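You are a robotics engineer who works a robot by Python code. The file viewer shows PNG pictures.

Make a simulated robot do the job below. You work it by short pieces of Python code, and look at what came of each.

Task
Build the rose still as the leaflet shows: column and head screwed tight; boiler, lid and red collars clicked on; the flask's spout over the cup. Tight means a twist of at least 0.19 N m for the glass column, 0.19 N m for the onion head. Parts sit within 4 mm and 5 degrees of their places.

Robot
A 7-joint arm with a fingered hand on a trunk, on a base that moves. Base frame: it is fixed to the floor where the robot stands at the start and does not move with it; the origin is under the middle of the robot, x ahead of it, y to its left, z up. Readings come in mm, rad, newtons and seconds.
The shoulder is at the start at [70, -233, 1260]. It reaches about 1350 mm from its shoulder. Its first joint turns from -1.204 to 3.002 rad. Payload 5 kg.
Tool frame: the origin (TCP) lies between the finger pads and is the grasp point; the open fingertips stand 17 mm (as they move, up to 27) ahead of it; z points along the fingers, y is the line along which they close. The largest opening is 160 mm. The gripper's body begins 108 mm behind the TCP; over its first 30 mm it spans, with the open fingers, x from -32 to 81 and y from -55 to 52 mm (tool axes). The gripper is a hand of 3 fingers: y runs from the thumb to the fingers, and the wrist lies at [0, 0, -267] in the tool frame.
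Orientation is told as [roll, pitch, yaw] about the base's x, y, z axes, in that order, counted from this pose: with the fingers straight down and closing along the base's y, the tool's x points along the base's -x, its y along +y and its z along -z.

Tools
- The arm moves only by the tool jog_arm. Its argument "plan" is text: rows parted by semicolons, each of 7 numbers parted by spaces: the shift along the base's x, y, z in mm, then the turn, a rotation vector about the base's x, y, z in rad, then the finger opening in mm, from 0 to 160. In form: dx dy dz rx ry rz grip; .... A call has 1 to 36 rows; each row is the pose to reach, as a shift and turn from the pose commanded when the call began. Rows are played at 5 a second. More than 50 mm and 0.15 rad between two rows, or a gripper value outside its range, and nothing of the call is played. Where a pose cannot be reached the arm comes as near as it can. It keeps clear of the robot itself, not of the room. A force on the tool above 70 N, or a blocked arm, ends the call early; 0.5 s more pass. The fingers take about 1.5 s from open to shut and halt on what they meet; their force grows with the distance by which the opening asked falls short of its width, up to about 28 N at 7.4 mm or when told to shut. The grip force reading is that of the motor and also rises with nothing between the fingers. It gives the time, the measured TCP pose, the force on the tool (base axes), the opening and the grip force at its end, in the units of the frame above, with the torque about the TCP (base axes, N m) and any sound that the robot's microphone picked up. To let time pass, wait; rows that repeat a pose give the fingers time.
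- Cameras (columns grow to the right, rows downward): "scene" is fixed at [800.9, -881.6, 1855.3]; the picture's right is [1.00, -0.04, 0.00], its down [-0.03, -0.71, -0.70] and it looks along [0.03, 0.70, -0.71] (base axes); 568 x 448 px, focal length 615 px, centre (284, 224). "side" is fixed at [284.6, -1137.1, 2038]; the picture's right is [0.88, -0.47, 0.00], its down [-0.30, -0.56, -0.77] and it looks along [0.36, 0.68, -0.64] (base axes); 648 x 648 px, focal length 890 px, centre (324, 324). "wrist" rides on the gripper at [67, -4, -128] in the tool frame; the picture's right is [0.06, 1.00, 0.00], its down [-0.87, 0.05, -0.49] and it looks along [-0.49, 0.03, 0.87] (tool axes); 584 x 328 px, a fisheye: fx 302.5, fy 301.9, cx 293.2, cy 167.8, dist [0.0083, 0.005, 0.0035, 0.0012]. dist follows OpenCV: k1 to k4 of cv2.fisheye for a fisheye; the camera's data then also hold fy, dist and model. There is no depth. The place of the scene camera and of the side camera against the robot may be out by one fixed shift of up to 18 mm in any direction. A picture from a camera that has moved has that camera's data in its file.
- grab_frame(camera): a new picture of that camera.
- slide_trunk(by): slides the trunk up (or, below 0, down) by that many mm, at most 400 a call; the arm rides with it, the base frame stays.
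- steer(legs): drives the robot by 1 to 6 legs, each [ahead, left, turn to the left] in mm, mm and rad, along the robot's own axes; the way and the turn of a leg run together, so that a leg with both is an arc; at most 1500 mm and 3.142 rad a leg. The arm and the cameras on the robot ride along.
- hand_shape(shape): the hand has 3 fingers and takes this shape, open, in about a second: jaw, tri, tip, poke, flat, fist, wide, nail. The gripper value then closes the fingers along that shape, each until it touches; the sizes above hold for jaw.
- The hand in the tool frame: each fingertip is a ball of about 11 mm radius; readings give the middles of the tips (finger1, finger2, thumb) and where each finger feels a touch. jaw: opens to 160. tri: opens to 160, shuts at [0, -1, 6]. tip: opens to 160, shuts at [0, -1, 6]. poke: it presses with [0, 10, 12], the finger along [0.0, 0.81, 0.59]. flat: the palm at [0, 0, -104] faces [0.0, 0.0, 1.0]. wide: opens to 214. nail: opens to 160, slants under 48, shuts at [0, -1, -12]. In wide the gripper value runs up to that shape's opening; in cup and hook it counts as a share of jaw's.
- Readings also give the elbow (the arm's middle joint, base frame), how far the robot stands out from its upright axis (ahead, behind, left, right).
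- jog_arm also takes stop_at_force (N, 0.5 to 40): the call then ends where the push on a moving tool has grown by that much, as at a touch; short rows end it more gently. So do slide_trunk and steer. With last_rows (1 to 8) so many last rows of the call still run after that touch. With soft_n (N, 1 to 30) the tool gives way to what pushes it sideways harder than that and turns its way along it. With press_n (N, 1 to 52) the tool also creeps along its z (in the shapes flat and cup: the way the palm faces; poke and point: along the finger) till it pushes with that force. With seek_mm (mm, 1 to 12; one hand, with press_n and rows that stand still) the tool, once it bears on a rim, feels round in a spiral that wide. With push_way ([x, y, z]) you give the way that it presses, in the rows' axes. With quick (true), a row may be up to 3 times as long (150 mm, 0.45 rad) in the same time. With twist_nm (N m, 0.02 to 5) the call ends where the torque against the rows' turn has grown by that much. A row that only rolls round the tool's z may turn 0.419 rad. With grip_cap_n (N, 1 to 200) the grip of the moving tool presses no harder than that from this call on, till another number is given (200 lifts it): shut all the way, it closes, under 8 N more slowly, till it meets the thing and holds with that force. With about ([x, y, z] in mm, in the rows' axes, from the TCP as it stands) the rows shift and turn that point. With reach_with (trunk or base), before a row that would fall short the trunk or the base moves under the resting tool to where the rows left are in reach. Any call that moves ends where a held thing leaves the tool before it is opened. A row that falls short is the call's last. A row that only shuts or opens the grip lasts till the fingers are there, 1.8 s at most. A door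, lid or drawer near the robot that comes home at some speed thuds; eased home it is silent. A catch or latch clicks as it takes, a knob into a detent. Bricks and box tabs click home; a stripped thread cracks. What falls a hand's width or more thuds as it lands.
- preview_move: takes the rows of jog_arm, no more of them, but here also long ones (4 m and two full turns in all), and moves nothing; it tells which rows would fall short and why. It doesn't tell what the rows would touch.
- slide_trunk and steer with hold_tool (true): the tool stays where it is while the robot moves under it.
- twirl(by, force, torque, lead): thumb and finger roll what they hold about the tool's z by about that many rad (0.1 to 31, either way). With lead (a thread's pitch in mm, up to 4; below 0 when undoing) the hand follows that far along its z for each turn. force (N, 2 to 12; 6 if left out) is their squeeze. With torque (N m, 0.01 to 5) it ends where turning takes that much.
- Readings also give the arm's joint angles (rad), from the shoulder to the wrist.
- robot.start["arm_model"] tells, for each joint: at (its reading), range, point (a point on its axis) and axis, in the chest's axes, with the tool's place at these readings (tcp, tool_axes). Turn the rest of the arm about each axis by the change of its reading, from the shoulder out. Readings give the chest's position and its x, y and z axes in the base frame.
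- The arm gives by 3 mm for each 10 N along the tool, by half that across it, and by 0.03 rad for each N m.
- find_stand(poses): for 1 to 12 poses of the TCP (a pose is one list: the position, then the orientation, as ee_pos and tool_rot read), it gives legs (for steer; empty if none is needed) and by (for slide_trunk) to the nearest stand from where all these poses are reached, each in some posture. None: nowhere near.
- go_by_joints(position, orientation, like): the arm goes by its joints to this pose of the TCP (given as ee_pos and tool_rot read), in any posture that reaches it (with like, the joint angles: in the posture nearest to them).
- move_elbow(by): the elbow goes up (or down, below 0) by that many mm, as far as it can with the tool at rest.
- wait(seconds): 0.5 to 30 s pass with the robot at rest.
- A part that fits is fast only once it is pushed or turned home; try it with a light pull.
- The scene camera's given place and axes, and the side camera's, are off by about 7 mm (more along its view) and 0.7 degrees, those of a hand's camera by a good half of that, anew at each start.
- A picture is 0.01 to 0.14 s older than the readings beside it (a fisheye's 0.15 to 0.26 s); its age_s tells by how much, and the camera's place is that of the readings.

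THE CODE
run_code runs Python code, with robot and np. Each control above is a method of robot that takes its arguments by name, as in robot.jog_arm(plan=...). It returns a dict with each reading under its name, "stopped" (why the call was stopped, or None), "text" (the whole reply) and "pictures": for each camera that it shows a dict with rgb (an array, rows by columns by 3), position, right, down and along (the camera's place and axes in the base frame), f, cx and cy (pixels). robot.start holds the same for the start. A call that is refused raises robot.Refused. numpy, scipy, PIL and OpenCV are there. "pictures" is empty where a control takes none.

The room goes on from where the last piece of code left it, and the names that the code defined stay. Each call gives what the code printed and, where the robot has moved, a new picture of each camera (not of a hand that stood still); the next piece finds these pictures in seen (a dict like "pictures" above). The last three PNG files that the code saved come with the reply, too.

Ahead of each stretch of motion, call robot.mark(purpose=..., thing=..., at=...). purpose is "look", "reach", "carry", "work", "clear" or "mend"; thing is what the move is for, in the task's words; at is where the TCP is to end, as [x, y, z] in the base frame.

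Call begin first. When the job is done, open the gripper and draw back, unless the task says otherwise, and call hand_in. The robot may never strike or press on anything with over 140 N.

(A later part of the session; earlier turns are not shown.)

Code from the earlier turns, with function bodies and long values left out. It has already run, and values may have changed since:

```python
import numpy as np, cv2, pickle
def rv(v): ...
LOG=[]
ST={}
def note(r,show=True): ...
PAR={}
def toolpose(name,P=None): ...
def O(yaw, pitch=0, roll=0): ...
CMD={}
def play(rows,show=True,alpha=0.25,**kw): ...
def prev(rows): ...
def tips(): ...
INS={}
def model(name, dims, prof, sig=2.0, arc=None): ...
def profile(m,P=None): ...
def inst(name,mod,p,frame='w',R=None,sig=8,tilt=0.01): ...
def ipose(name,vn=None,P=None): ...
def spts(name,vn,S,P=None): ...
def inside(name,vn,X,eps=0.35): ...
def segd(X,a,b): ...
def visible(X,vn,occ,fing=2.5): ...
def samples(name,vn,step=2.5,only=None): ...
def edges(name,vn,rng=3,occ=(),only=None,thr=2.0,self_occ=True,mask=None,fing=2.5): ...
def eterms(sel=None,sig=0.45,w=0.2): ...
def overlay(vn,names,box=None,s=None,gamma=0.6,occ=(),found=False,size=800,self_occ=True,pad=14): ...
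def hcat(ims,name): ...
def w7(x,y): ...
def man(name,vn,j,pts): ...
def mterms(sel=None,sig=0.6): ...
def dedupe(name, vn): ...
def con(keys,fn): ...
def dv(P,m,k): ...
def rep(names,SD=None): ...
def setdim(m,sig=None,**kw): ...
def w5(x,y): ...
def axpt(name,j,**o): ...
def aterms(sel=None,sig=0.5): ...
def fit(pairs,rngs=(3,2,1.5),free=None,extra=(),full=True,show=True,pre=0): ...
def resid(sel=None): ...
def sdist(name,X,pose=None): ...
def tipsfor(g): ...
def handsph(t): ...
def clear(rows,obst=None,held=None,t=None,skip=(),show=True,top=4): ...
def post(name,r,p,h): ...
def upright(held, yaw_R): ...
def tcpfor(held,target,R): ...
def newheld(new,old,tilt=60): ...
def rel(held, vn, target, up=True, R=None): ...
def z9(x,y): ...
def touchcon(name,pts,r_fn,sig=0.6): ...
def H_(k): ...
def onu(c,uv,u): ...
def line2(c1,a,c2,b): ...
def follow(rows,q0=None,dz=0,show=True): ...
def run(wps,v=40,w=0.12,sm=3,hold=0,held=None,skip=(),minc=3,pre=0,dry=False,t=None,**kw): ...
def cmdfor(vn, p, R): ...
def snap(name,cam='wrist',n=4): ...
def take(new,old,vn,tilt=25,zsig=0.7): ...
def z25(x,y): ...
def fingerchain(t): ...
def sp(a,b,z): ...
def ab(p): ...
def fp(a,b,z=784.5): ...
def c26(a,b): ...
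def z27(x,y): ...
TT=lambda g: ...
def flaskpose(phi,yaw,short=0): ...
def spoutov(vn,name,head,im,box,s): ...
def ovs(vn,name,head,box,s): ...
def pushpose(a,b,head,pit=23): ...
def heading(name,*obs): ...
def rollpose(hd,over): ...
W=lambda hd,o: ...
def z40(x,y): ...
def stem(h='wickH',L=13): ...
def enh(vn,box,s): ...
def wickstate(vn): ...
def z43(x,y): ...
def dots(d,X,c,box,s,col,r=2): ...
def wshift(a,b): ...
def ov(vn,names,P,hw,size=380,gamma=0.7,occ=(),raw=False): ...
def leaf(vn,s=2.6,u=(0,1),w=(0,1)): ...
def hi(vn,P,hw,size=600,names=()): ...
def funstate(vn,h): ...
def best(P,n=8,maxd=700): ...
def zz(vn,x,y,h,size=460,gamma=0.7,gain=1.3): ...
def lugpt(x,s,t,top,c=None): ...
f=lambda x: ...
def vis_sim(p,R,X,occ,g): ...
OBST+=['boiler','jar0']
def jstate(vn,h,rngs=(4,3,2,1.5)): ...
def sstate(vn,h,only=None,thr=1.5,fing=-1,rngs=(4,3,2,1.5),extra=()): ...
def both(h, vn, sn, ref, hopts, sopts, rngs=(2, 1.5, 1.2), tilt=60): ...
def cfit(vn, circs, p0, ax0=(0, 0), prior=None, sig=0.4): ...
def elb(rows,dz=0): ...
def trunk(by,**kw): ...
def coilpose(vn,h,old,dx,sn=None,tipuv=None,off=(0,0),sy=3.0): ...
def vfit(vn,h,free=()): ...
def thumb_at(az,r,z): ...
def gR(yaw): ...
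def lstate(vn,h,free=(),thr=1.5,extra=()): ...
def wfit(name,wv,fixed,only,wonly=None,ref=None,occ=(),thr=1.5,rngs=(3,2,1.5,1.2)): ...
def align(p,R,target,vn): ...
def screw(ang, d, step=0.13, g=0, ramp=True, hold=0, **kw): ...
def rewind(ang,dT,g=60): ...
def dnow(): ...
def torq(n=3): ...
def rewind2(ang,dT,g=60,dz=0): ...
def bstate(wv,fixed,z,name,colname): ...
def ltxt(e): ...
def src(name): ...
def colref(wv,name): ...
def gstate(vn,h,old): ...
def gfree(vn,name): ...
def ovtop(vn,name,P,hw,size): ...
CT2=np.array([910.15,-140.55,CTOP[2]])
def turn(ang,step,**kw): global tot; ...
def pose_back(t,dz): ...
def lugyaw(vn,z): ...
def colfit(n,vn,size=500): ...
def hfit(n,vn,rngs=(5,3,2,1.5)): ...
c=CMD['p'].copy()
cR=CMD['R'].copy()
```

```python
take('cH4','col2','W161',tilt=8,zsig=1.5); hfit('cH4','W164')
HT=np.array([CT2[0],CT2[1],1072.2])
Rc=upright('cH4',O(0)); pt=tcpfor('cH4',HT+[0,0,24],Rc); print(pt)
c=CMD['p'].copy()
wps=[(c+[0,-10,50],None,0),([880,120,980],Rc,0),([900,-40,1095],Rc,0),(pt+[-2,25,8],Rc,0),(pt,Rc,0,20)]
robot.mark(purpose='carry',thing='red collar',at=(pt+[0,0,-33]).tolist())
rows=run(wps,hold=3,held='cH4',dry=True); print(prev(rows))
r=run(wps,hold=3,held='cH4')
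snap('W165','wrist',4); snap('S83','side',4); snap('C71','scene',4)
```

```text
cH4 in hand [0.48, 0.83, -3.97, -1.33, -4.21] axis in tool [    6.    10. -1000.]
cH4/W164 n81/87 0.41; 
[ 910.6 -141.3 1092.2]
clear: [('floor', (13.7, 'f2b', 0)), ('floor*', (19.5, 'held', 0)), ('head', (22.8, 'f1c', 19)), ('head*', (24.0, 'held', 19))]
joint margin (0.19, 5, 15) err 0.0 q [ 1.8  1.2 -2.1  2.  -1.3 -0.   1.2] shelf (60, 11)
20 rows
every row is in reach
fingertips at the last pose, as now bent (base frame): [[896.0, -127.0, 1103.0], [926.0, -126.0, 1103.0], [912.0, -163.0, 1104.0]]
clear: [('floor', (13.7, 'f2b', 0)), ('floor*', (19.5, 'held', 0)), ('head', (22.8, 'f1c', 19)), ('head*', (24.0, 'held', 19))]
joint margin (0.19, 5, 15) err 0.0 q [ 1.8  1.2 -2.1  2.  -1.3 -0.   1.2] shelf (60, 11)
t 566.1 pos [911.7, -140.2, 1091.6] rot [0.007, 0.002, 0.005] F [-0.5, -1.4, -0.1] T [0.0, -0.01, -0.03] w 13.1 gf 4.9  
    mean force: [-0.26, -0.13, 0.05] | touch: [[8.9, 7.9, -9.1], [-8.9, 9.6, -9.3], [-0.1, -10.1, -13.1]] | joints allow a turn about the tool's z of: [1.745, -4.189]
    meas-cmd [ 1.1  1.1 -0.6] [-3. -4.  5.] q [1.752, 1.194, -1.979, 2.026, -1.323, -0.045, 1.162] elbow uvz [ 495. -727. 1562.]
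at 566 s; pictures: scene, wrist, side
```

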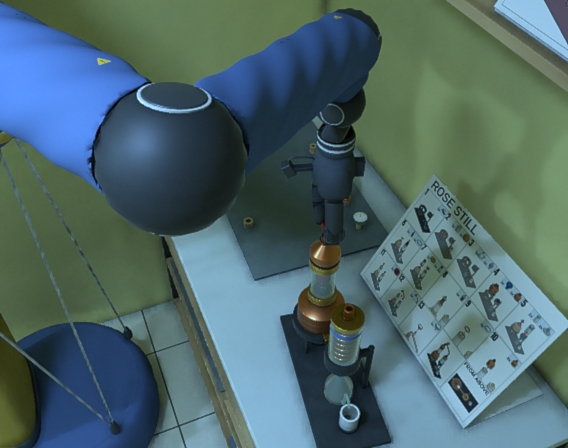

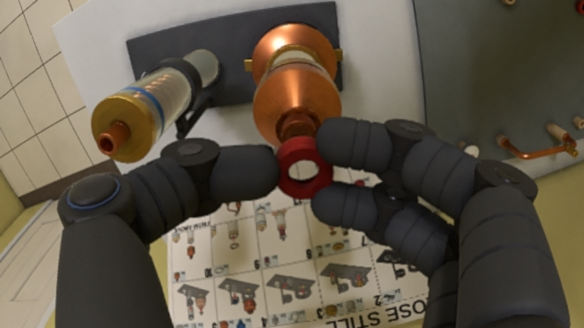

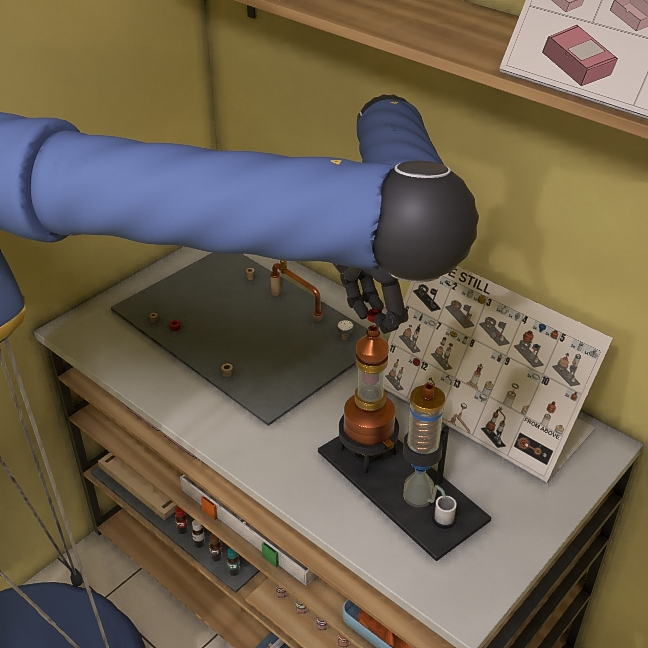

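```python
inst('head','head2',CT2+[0,0,-11.4],sig=2,tilt=4)
newheld('cH5','cH4',tilt=8)
inst('cW','collar2',HT+[0,0,24],sig=4,tilt=5)
prs=[('cH5','W165',dict(thr=1.5,only=[1,2,3],fing=1)),
     ('head','W165',dict(thr=1.5,only=[4,5,8,9,10,11,12],occ=['cH5'],fing=1)),
     ('head','S83',dict(thr=1.5,only=[1,2,4,5,8,9,10,11,12])),('head','C71',dict(thr=1.5,only=[1,2,4,5],fing=0)),
     ('boiler','W165',dict(thr=1.5,only=[2],occ=['head','column'],fing=1)),('lid','W165',dict(thr=1.5,only=[3,4],occ=['coil'],fing=1)),('tripod','W165',dict(thr=1.0,only=[1,2],occ=['boiler','head','column']))]
fit(prs,rngs=(4,3,2,1.5,1.2),full=False,free=['i:head','i:cH5','v:W165'],show=False)
print('head',PAR['i:head'].round(2).tolist(),'cH5',PAR['i:cH5'].round(2).tolist(),'v',PAR['v:W165'].round(2).tolist()); resid(lambda a,b:b=='W165' or a=='head')
hp,hR=ipose('head'); HT=hp+hR@np.array([0,0,77.9]); p,R=ipose('cH5','W165'); print('HT',HT.round(2).tolist(),'collar',p.round(2).tolist(),(R[:2,2]*1000).round())
inst('cW','collar2',p,sig=4,tilt=5)
hcat([ov('W165',['head','cH5'],HT+[0,0,5],40,size=640,occ=['cH5']),ov('S83',['head','cW'],HT+[0,0,0],45,size=640),ov('C71',['head','cW'],HT+[0,0,0],45,size=640)],'a.png')
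```

```text
head [910.32, -140.33, 993.92, 2.97, -2.24] cH5 [0.31, 0.77, -3.71, -2.41, -0.44] v [-0.06, 1.27, -0.79, 0.35, -0.62, -0.25]
cH5/W165 n69/84 0.52; head/W165 n139/199 0.43; head/S83 n119/163 0.35; head/C71 n79/99 0.43; boiler/W165 n60/60 0.28; lid/W165 n92/120 0.41; tripod/W165 n47/102 0.44; 
HT [910.14, -140.56, 1071.82] collar [912.09, -139.24, 1094.25] [-0.  3.]
at 566 s; pictures: a.png
```

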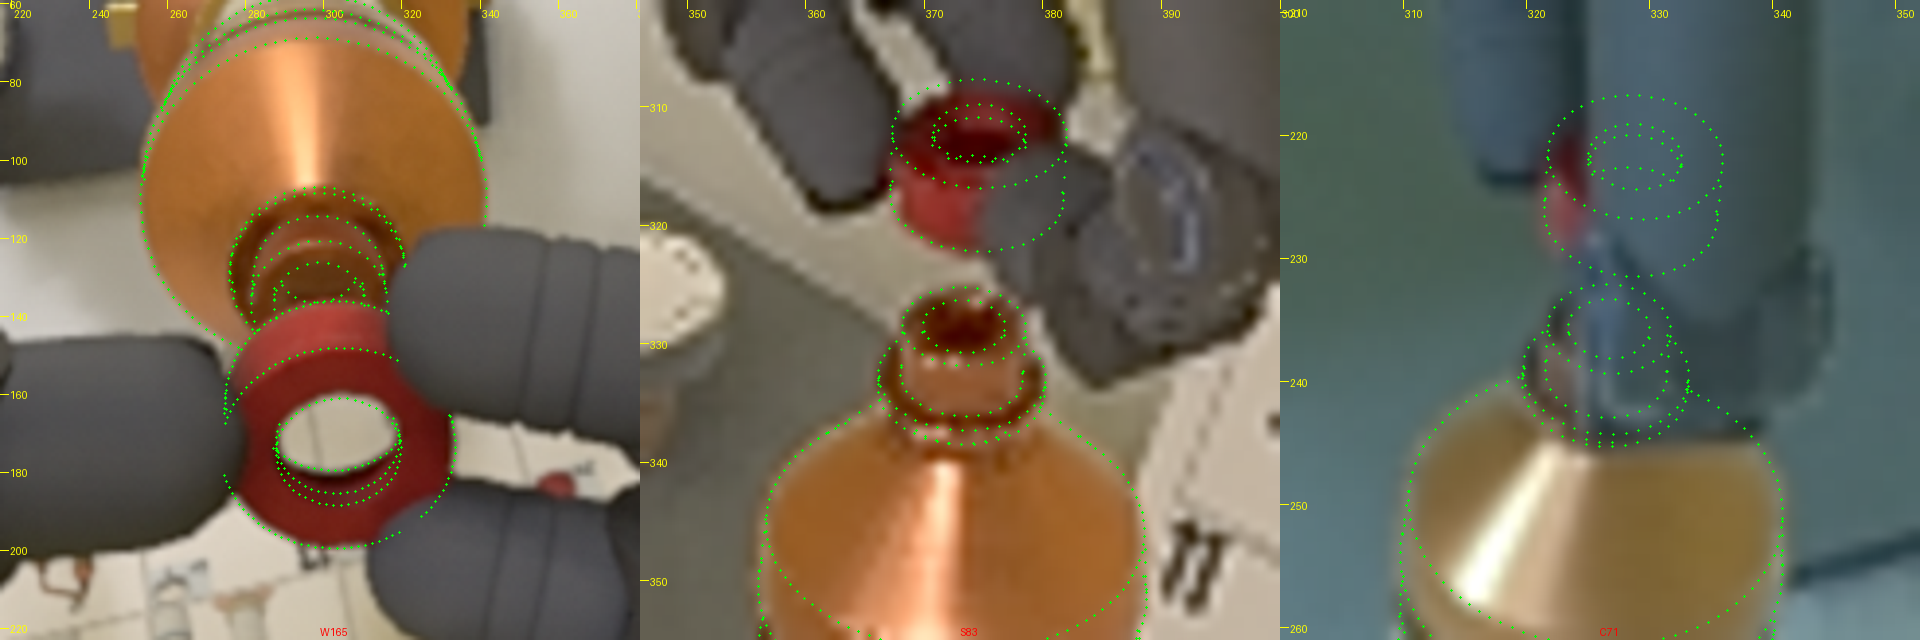

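```python
def cfit(name,wv,fixed,p0,refs):
    inst(name,'collar2',p0,sig=3,tilt=5)
    prs=[(name,wv,dict(thr=1.5,only=[1,2,3],fing=1))]+[(name,v,dict(thr=1.5,only=[1,2,3],fing=1)) for v in fixed]+refs
    fit(prs,rngs=(2,1.5,1.2),full=False,free=['i:'+name,'v:'+wv],show=False)
    p,R=ipose(name,wv); tp,tR=toolpose(wv)
    print(name,p.round(2).tolist(),'in hand',(tR.T@(p-tp)).round(2).tolist(),'v',PAR['v:'+wv].round(2).tolist()); resid(lambda a,b:a==name or b==wv); return p,R
def hrefs(wv,held): return [('head',wv,dict(thr=1.5,only=[4,5,8,9,10,11,12],occ=[held],fing=1)),('boiler',wv,dict(thr=1.5,only=[2],occ=['head','column'],fing=1)),('lid',wv,dict(thr=1.5,only=[3,4],occ=['coil'],fing=1))]
p,R=cfit('cW','W165',['S83'],p,hrefs('W165','cH5'))
p1,R1=align(p,R,HT+[0,0,3.5],'W165'); print(p1-CMD['p'])
c=CMD['p'].copy()
rows=[(p1+[0,0,z],R1,0) for z in (11,4,0,0,0)]
r=play(rows)
snap('W166','wrist',4); snap('S84','side',4)
newheld('cH6','cH5',tilt=8)
fit([('cH6','W166',dict(thr=1.5,only=[1,2,3],fing=1))]+hrefs('W166','cH6'),rngs=(4,3,2,1.5,1.2),full=False,free=['i:cH6','v:W166'],show=False)
p,R=ipose('cH6','W166'); print('wrist only',(p-HT).round(2).tolist(),PAR['i:cH6'].round(2).tolist())
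p,R=cfit('cW2','W166',['S84'],p,hrefs('W166','cH6')); print((p-HT).round(2).tolist())
hcat([ov('W166',['head','cW2'],HT+[0,0,5],32,size=640,occ=['cW2']),ov('S84',['head','cW2'],HT+[0,0,0],35,size=640,occ=['cW2']),ov('S84',[],HT+[0,0,0],35,size=640,raw=True)],'a.png')
```

```text
cW [912.35, -139.28, 1093.77] in hand [0.11, 0.73, -3.33] v [-0.01, 1.26, -0.89, 0.12, -0.13, -0.18]
cH5/W165 n69/84 0.52; head/W165 n139/197 0.43; boiler/W165 n59/59 0.25; lid/W165 n92/120 0.41; tripod/W165 n47/102 0.47; cW/W165 n67/84 0.48; cW/S83 n32/43 0.41; 
[ -2.2  -1.3 -18.4]
t 567.2 pos [909.3, -143.4, 1071.8] rot [0.007, 0.002, 0.005] F [0.4, -0.4, 0.3] T [0.0, 0.0, 0.01] w 13.1 gf 4.9  
    mean force: [0.05, 0.19, -0.02] | touch: [[9.1, 8.7, -8.2], [-9.7, 8.2, -8.8], [-0.1, -9.9, -13.9]] | joints allow a turn about the tool's z of: [1.745, -4.189]
    meas-cmd [ 0.9 -0.8 -2. ] [-3. -3.  5.] q [1.721, 1.194, -1.983, 2.019, -1.297, -0.07, 1.154] elbow uvz [ 495. -725. 1555.]
wrist only [-0.04, -0.26, 2.52] [0.0, 0.88, -3.25, -4.82, 3.56]
cW2 [910.51, -140.73, 1073.76] in hand [-0.42, 0.97, -2.67] v [0.85, 1.6, -0.46, -1.18, -0.11, -0.75]
cH6/W166 n67/84 0.54; head/W166 n117/165 0.46; boiler/W166 n63/63 0.34; lid/W166 n70/107 0.48; cW2/W166 n60/81 0.50; cW2/S84 n34/43 0.43; 
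[0.36, -0.17, 1.94]
at 567 s; pictures: scene, wrist, side, a.png
```

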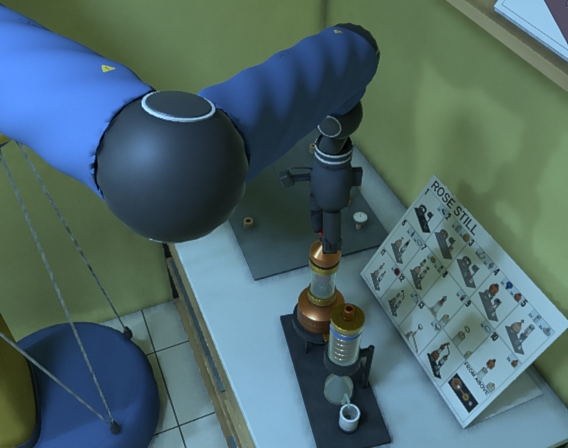

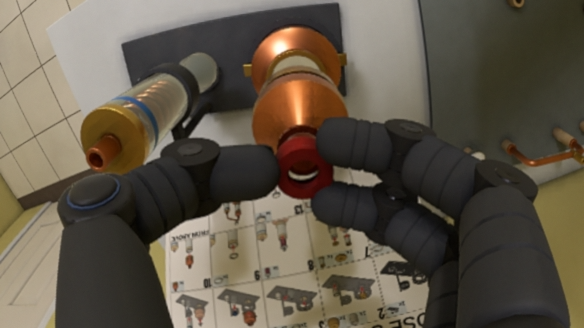

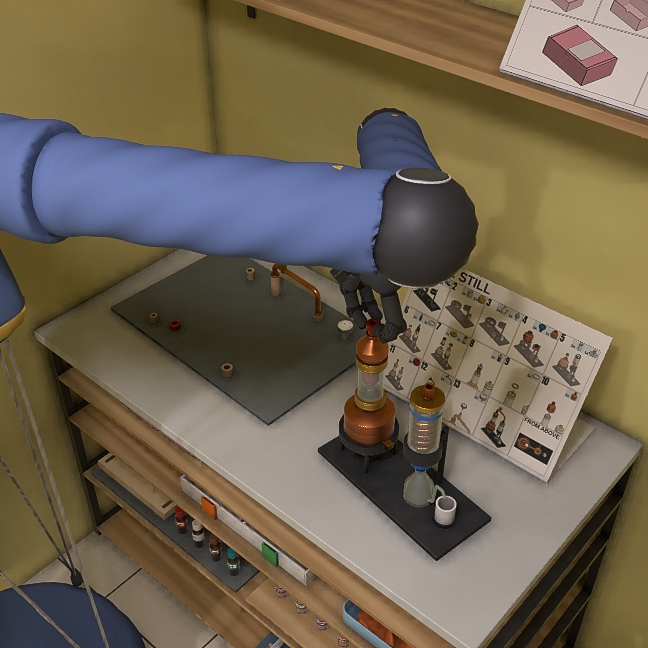

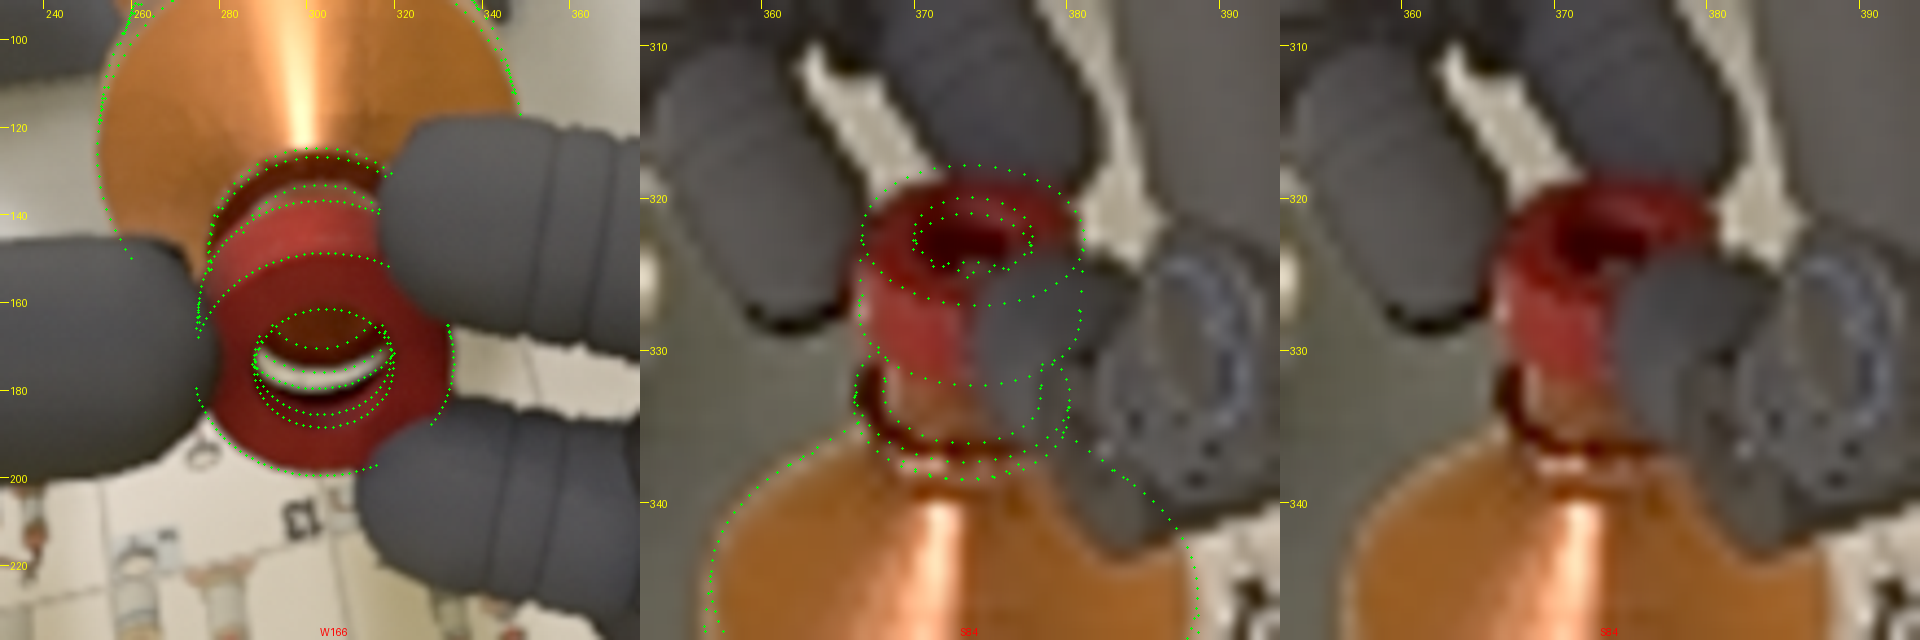

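```python
c=CMD['p']+np.array([-0.15,0.2,0]); cR=CMD['R'].copy(); z0=ST['ee_pos'][2]
r=play([(c+[0,0,-z],cR,0) for z in (1.5,3,4.5,6,8,10,11.5,13,14)],stop_at_force=2.5)
print('went',z0-r['ee_pos'][2])
snap('W167','wrist',4); snap('S85','side',4)
newheld('cH7','cH6',tilt=30)
fit([('cH7','W167',dict(thr=1.5,only=[1,2,3],fing=1))]+hrefs('W167','cH7'),rngs=(4,3,2,1.5,1.2),full=False,free=['i:cH7','v:W167'],show=False)
p,R=ipose('cH7','W167'); print('wrist only',(p-HT).round(2).tolist(),PAR['i:cH7'].round(2).tolist())
hcat([ov('W167',['head','cH7'],HT+[0,0,0],32,size=640,occ=['cH7']),ov('S85',[],HT+[0,0,0],35,size=640,raw=True)],'a.png')
```

```text
t 568.5 pos [908.9, -143.2, 1069.9] rot [0.007, 0.002, 0.005] F [-0.5, 0.8, -0.6] T [0.01, -0.02, 0.0] w 13.0 gf 4.8 STOP: stopped in row 4: the force on the tool changed by as much as was asked; the commanded pose now lies on the row's line, as far along as the tool got
    touch: [[8.9, 8.5, -11.6], [-9.1, 8.8, -9.9], [0.3, -10.1, -14.4]] | joints allow a turn about the tool's z of: [1.745, -4.189] | stopped in row 4: the force on the tool changed by as much as was asked; the commanded pose now lies on the row's line, as far along as the tool got
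    meas-cmd [ 0.7 -0.8 10.1] [-3. -3.  5.] q [1.716, 1.194, -1.983, 2.018, -1.293, -0.072, 1.152] elbow uvz [ 495. -722. 1551.]
went 1.8999999999998636
wrist only [-0.17, -0.91, 1.31] [0.08, 1.15, -4.19, -0.44, -5.34]
at 569 s; pictures: scene, wrist, side, a.png
```

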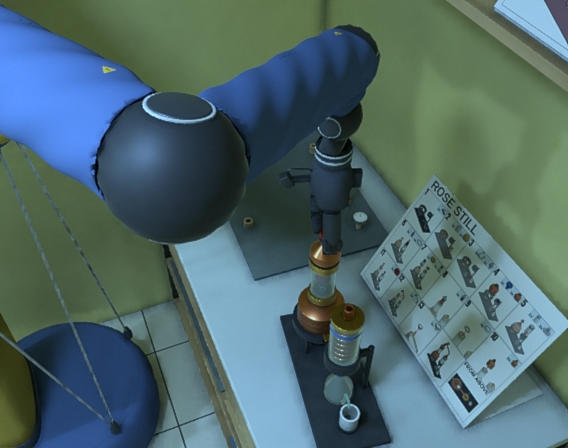

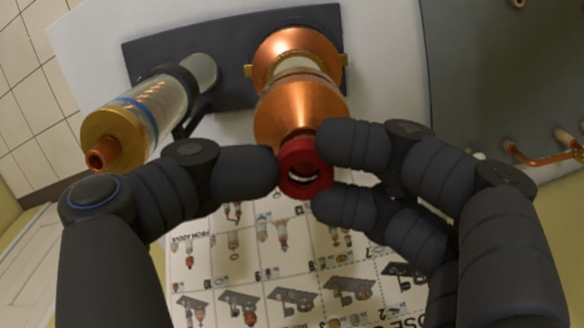

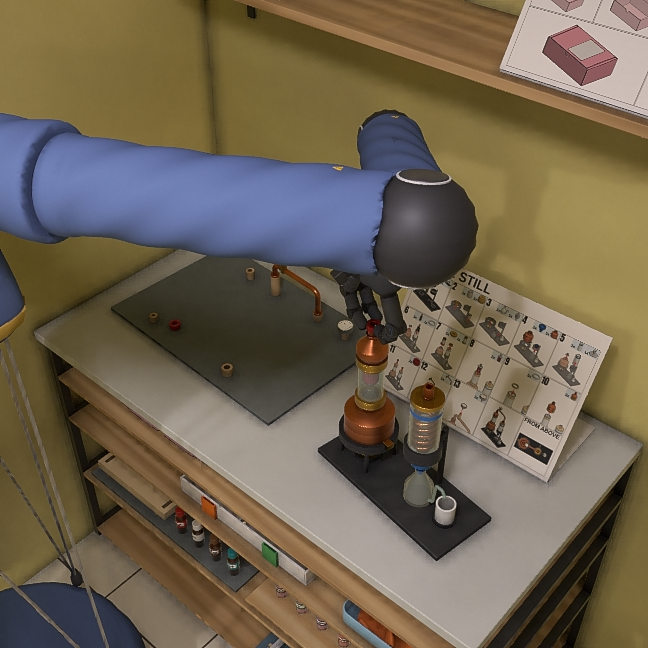

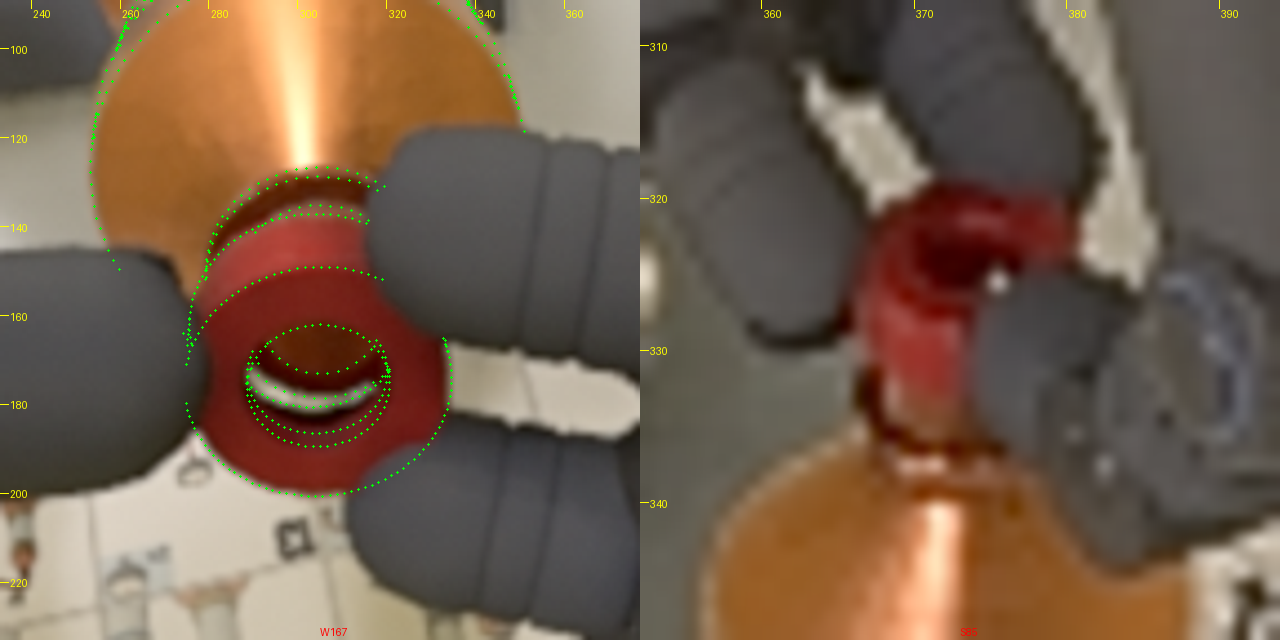

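```python
model('collar3',dict(r=12.4,h=11.6,ri=6.6,t=2.3,rb=9.5),'[(rb,0),(r,0),(r,h),(ri,h),(ri,h-t),(rb,h-t),(rb,0)]',sig=dict(r=0.1,h=0.2,ri=0.2,t=0.1,rb=1.0))
for n,v,o in (('k5','W165','cH5'),('k6','W166','cH6'),('k7','W167','cH7')):
    newheld(n,o,tilt=15); INS[n]['mod']='collar3'
prs=[]
for n,v in (('k5','W165'),('k6','W166'),('k7','W167')):
    prs+=[(n,v,dict(thr=1.5,only=[0,1,2,3],fing=1)),('head',v,dict(thr=1.5,only=[4,5,8,9,10,11,12],occ=[n],fing=1)),('boiler',v,dict(thr=1.5,only=[2],occ=['head','column'],fing=1))]
fit(prs,rngs=(2,1.5,1.2),full=False,free=['i:k5','i:k6','i:k7','v:W165','v:W166','v:W167','d:collar3'],show=False)
print(PAR['d:collar3'].round(2).tolist()); resid(lambda a,b:a in('k5','k6','k7') or (a=='head' and b[0]=='W'))
for n,v in (('k5','W165'),('k6','W166'),('k7','W167')):
    p,R=ipose(n,v); print(v,(p-HT).round(2).tolist(),(R[:2,2]*1000).round(),PAR['v:'+v].round(2).tolist(),PAR['i:'+n].round(2).tolist())
p,R=cfit('cW3','W167',['S85'],p,hrefs('W167','k7')); print((p-HT).round(2).tolist())
hcat([ov('W166',['head','k6'],HT+[0,0,8],15,size=640,occ=['k6']),ov('W167',['head','k7'],HT+[0,0,8],15,size=640,occ=['k7']),ov('W167',[],HT+[0,0,8],15,size=640,raw=True,gamma=0.5)],'a.png')
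```

```text
[12.33, 11.69, 6.93, 2.3, 9.57]
head/W165 n142/200 0.42; head/W166 n122/165 0.48; head/W167 n119/161 0.44; k5/W165 n93/103 0.36; k6/W166 n92/99 0.38; k7/W167 n99/106 0.35; 
W165 [1.6, 1.33, 23.11] [10. 18.] [-0.12, 1.29, -0.41, -0.29, -0.43, -0.01] [0.6, 0.76, -4.01, -16.04, 9.64]
W166 [-0.17, -0.34, 2.69] [ 6. 20.] [0.85, 1.6, -0.28, -1.3, -0.13, -0.01] [0.12, 0.8, -3.25, -17.31, 6.42]
W167 [-0.06, -0.9, 1.35] [-11.  -9.] [0.64, 0.86, 0.05, -0.63, -0.16, -0.01] [-0.09, 1.17, -3.87, 10.75, -10.67]
cW3 [910.13, -141.49, 1072.73] in hand [-0.05, 1.16, -3.86] v [0.73, 0.83, -0.38, -0.29, 0.28, -0.81]
cH7/W167 n71/87 0.44; head/W167 n120/161 0.46; boiler/W167 n62/63 0.34; lid/W167 n73/104 0.52; k7/W167 n99/106 0.35; cW3/W167 n68/86 0.45; cW3/S85 n36/43 0.37; 
[-0.01, -0.93, 0.91]
at 569 s; pictures: a.png
```

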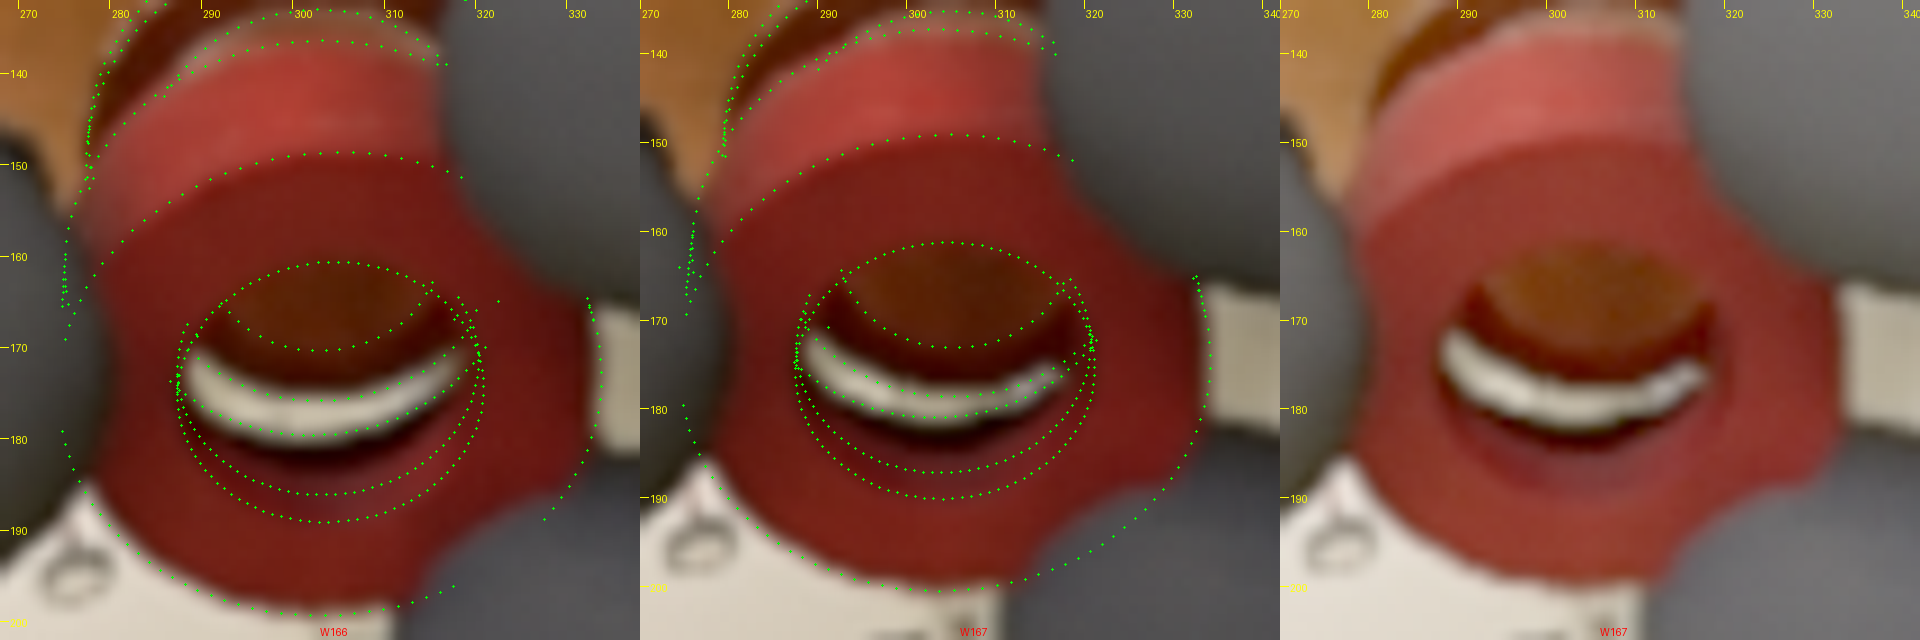

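```python
c=CMD['p']+np.array([0.0,0.95,0]); cR=CMD['R'].copy(); z0=ST['ee_pos'][2]
r=play([(c+[0,0,-z],cR,0) for z in (0,0.8,2,3.2,4.5,6,8,10,11.5,13)],stop_at_force=2.5)
print('went',z0-r['ee_pos'][2])
snap('W168','wrist',4); snap('S86','side',4)
def kfit(n,o,wv,refs,T):
    newheld(n,o,tilt=25)
    fit([(n,wv,dict(thr=1.5,only=[1,2,3],fing=1))]+refs,rngs=(4,3,2,1.5,1.2),full=False,free=['i:'+n,'v:'+wv],show=False)
    p,R=ipose(n,wv); print('wrist only',(p-T).round(2).tolist(),'tilt',(R[:2,2]*1000).round(),PAR['i:'+n].round(2).tolist(),PAR['v:'+wv].round(2).tolist()); return p,R
p,R=kfit('k8','k7','W168',hrefs('W168','k8'),HT)
hcat([ov('W168',['head','k8'],HT+[0,0,0],32,size=640,occ=['k8']),ov('S86',[],HT+[0,0,0],35,size=640,raw=True)],'a.png')
```

```text
t 571.1 pos [910.2, -143.6, 1060.4] rot [0.007, 0.002, 0.005] F [1.1, -2.2, -1.1] T [0.03, 0.03, 0.02] w 13.1 gf 5.4 STOP: stopped in row 10: the force on the tool changed by as much as was asked; the commanded pose now lies on the row's line, as far along as the tool got
    touch: [[8.9, 9.1, -12.2], [-8.6, 8.8, -10.0], [0.2, -10.6, -13.9]] | joints allow a turn about the tool's z of: [1.745, -4.189] | heard: snap | stopped in row 10: the force on the tool changed by as much as was asked; the commanded pose now lies on the row's line, as far along as the tool got
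    meas-cmd [ 1.3 -1.3  3.5] [0. 0. 0.] q [1.698, 1.189, -1.981, 2.012, -1.281, -0.082, 1.152] elbow uvz [ 499. -726. 1547.]
went 9.5
wrist only [-0.8, -0.1, -8.21] tilt [12.  0.] [0.23, 0.7, -4.39, 0.51, 12.36] [-0.04, 1.14, -0.87, 0.39, -0.8, -0.63]
at 571 s; pictures: scene, wrist, side, a.png
```

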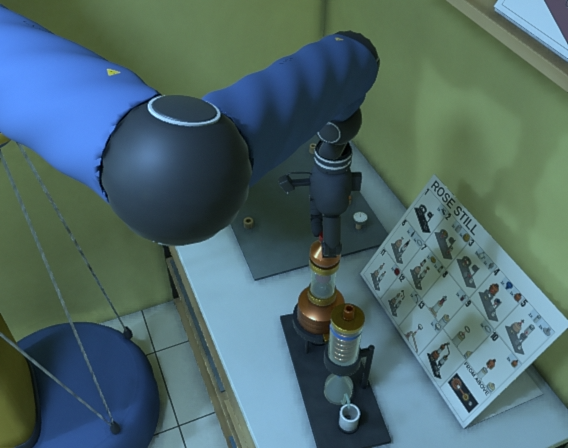

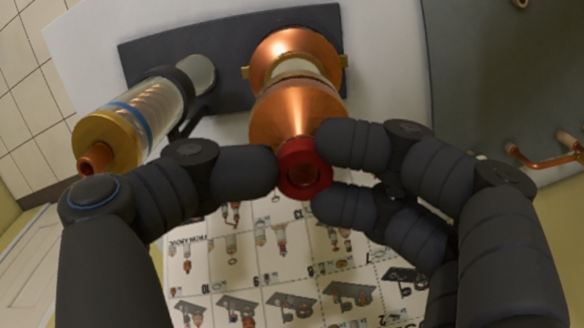

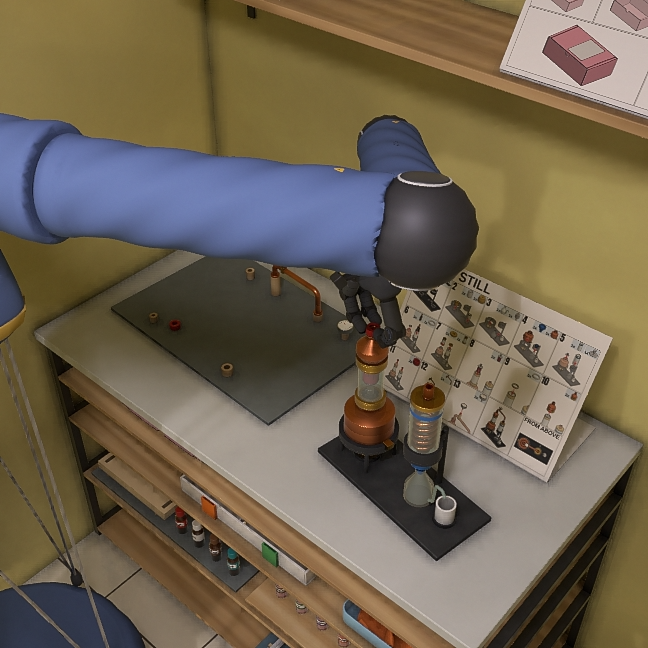

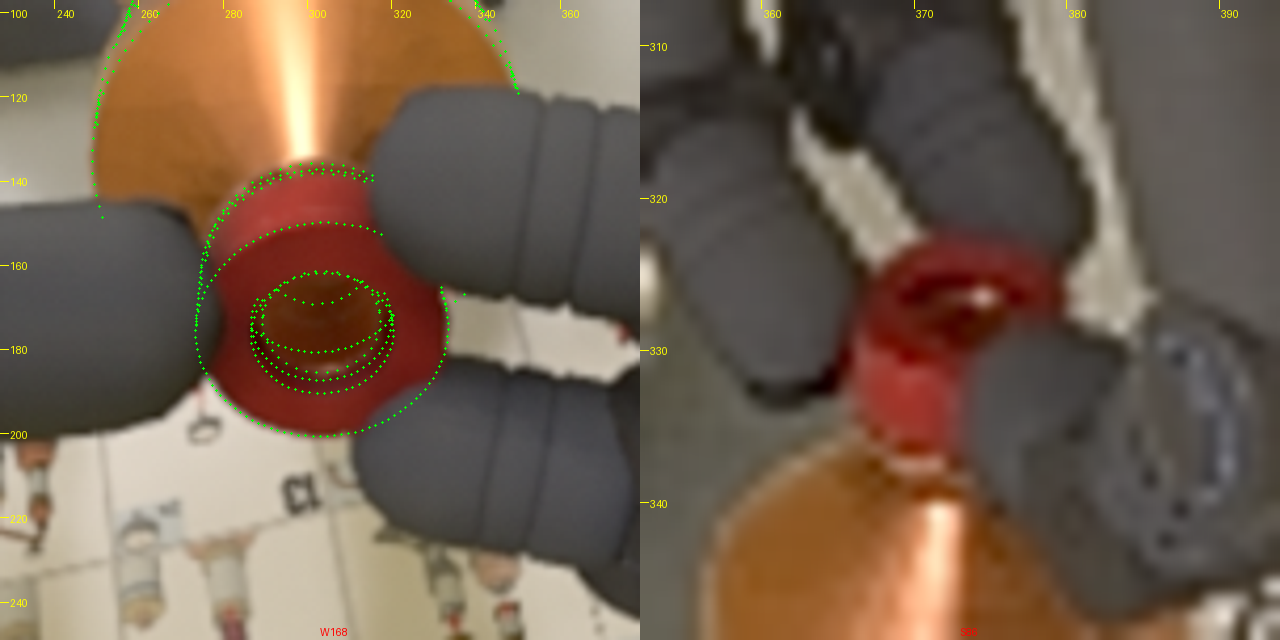

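```python
c=CMD['p'].copy(); cR=CMD['R'].copy()
robot.mark(purpose='work',thing='red collar',at=(c+[0,0,1]).tolist())
r=play([(c+[0,0,0.7],cR,0),(c+[0,0,1.2],cR,0)])
ok='pop' not in r['text'] and r['contact_force'][2]<-1.3
if ok:
    inst('colA','collar3',HT+[0,0,-9.4]); OBST.append('colA')
    robot.mark(purpose='clear',thing='red collar',at=(c+[0,0,30]).tolist())
    r=play([(c+[0,0,0],cR,34)])
    C1=PAR['i:col1'][:3].copy(); Rg=O(20)@rv([-0.008,0,0])
    pt=C1-Rg@np.array([0,1.7,-12]); pt[2]=759.5
    wps=[(c+[0,0,22],None,34,14),(c+[-15,45,36],O(3),34),([780,230,930],O(15),34),(pt+[4,-15,60],Rg,34),(pt+[0,0,22],Rg,34,22)]
    rows=run(wps,hold=3,dry=True,t=tips()); print(prev(rows))
```

```text
t 571.7 pos [910.4, -143.4, 1060.9] rot [0.007, 0.002, 0.005] F [-0.2, -0.1, -3.7] T [-0.06, 0.02, 0.0] w 12.6 gf 4.8  
    touch: [[9.5, 7.8, -8.5], [-9.5, 10.0, -8.0], [0.0, -10.1, -13.5]] | joints allow a turn about the tool's z of: [1.745, -4.189] | heard: pop
    meas-cmd [ 0.2  0.2 -0.7] [0. 0. 0.] q [1.698, 1.189, -1.979, 2.012, -1.283, -0.08, 1.152] elbow uvz [ 499. -726. 1547.]
at 572 s; pictures: scene, wrist, side
```

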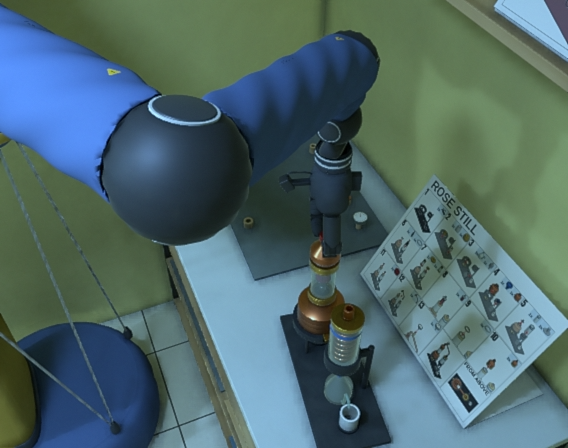

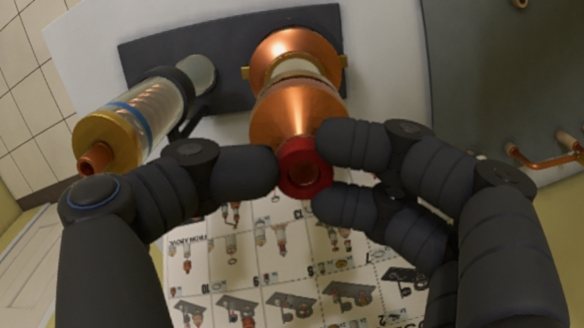

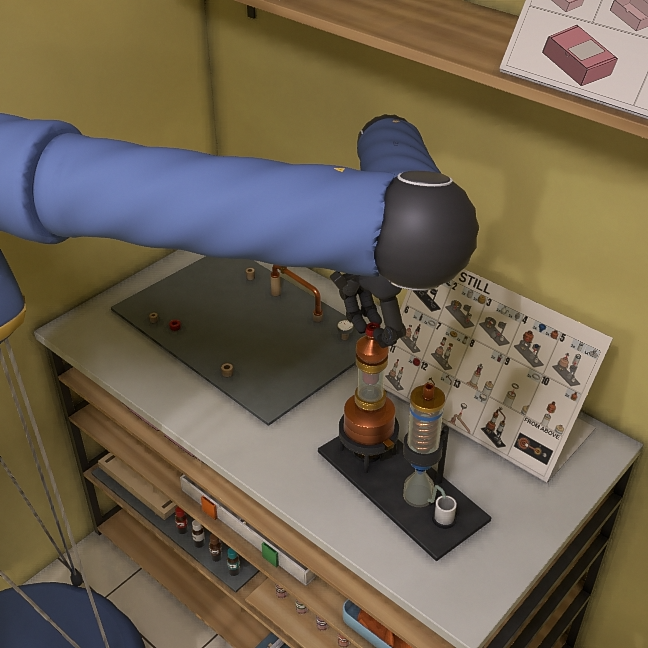

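```python
print(LOG[-1]['text'])
r=note(robot.wait(seconds=0.5)); print(r['text'])
snap('W169','wrist',4); snap('S87','side',4)
p,R=kfit('k9','k8','W169',hrefs('W169','k9'),HT)
hcat([ov('W168',[],HT+[0,0,0],22,size=480,raw=True),ov('W169',[],HT+[0,0,0],22,size=480,raw=True),ov('S86',[],HT+[0,0,0],25,size=480,raw=True),ov('S87',[],HT+[0,0,0],25,size=480,raw=True)],'a.png')
```

```text
clock: 571.7
ee_pos: [910.4, -143.4, 1060.9]
tool_rot: [0.007, 0.002, 0.005]
contact_force: [-0.2, -0.1, -3.7]
torque: [-0.06, 0.02, 0.0]
gripper_width: 12.6
gripper_force: 4.8
shape: nail
fingertips: [[15.5, 14.9, -12.5], [-14.9, 16.3, -12.6], [-0.4, -21.4, -14.2]]
touch: [[9.5, 7.8, -8.5], [-9.5, 10.0, -8.0], [0.0, -10.1, -13.5]]
joint angles: [1.698, 1.189, -1.979, 2.012, -1.283, -0.08, 1.152]
elbow: [722.1, -505.4, 1547.2]
joints allow a turn about the tool's z of: [1.745, -4.189]
trunk travel left (down, up): [-923.0, 17.0]
robot x, y, heading: [169.4, 85.7, 0.35]
stands out: [690.0, 280.0, 280.0, 843.0]
chest position: [178.6, 77.7, 1531.9]
chest axes: [[0.9378, 0.3471, -0.0037], [-0.3471, 0.9378, 0.0058], [0.0054, -0.0042, 1.0]]
heard: pop
t 572.2 pos [910.5, -143.5, 1060.9] rot [0.007, 0.002, 0.005] F [-0.4, -0.4, -3.7] T [-0.02, 0.0, 0.0] w 12.6 gf 5.1  
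    mean force: [-0.38, -0.88, -3.44] | touch: [[8.6, 8.2, -9.2], [-8.4, 8.7, -6.5], [0.5, -9.5, -13.7]]
clock: 572.2
ee_pos: [910.5, -143.5, 1060.9]
tool_rot: [0.007, 0.002, 0.005]
contact_force: [-0.4, -0.4, -3.7]
mean force: [-0.38, -0.88, -3.44]
torque: [-0.02, 0.0, 0.0]
gripper_width: 12.6
gripper_force: 5.1
shape: nail
fingertips: [[15.5, 14.9, -12.5], [-14.9, 16.3, -12.6], [-0.4, -21.4, -14.2]]
touch: [[8.6, 8.2, -9.2], [-8.4, 8.7, -6.5], [0.5, -9.5, -13.7]]
joint angles: [1.698, 1.189, -1.979, 2.012, -1.283, -0.082, 1.152]
elbow: [718.5, -505.2, 1548.1]
trunk travel left (down, up): [-923.0, 17.0]
robot x, y, heading: [169.3, 85.7, 0.35]
stands out: [690.0, 280.0, 280.0, 843.0]
chest position: [178.5, 77.6, 1531.9]
chest axes: [[0.9378, 0.347, -0.0036], [-0.347, 0.9378, 0.0058], [0.0054, -0.0042, 1.0]]
wrist only [-1.69, -0.33, -6.74] tilt [36. 22.] [1.45, 0.57, -5.21, -21.25, 36.4] [-0.29, 1.2, -0.77, 0.94, -0.13, -0.08]
at 572 s; pictures: scene, wrist, side, a.png
```

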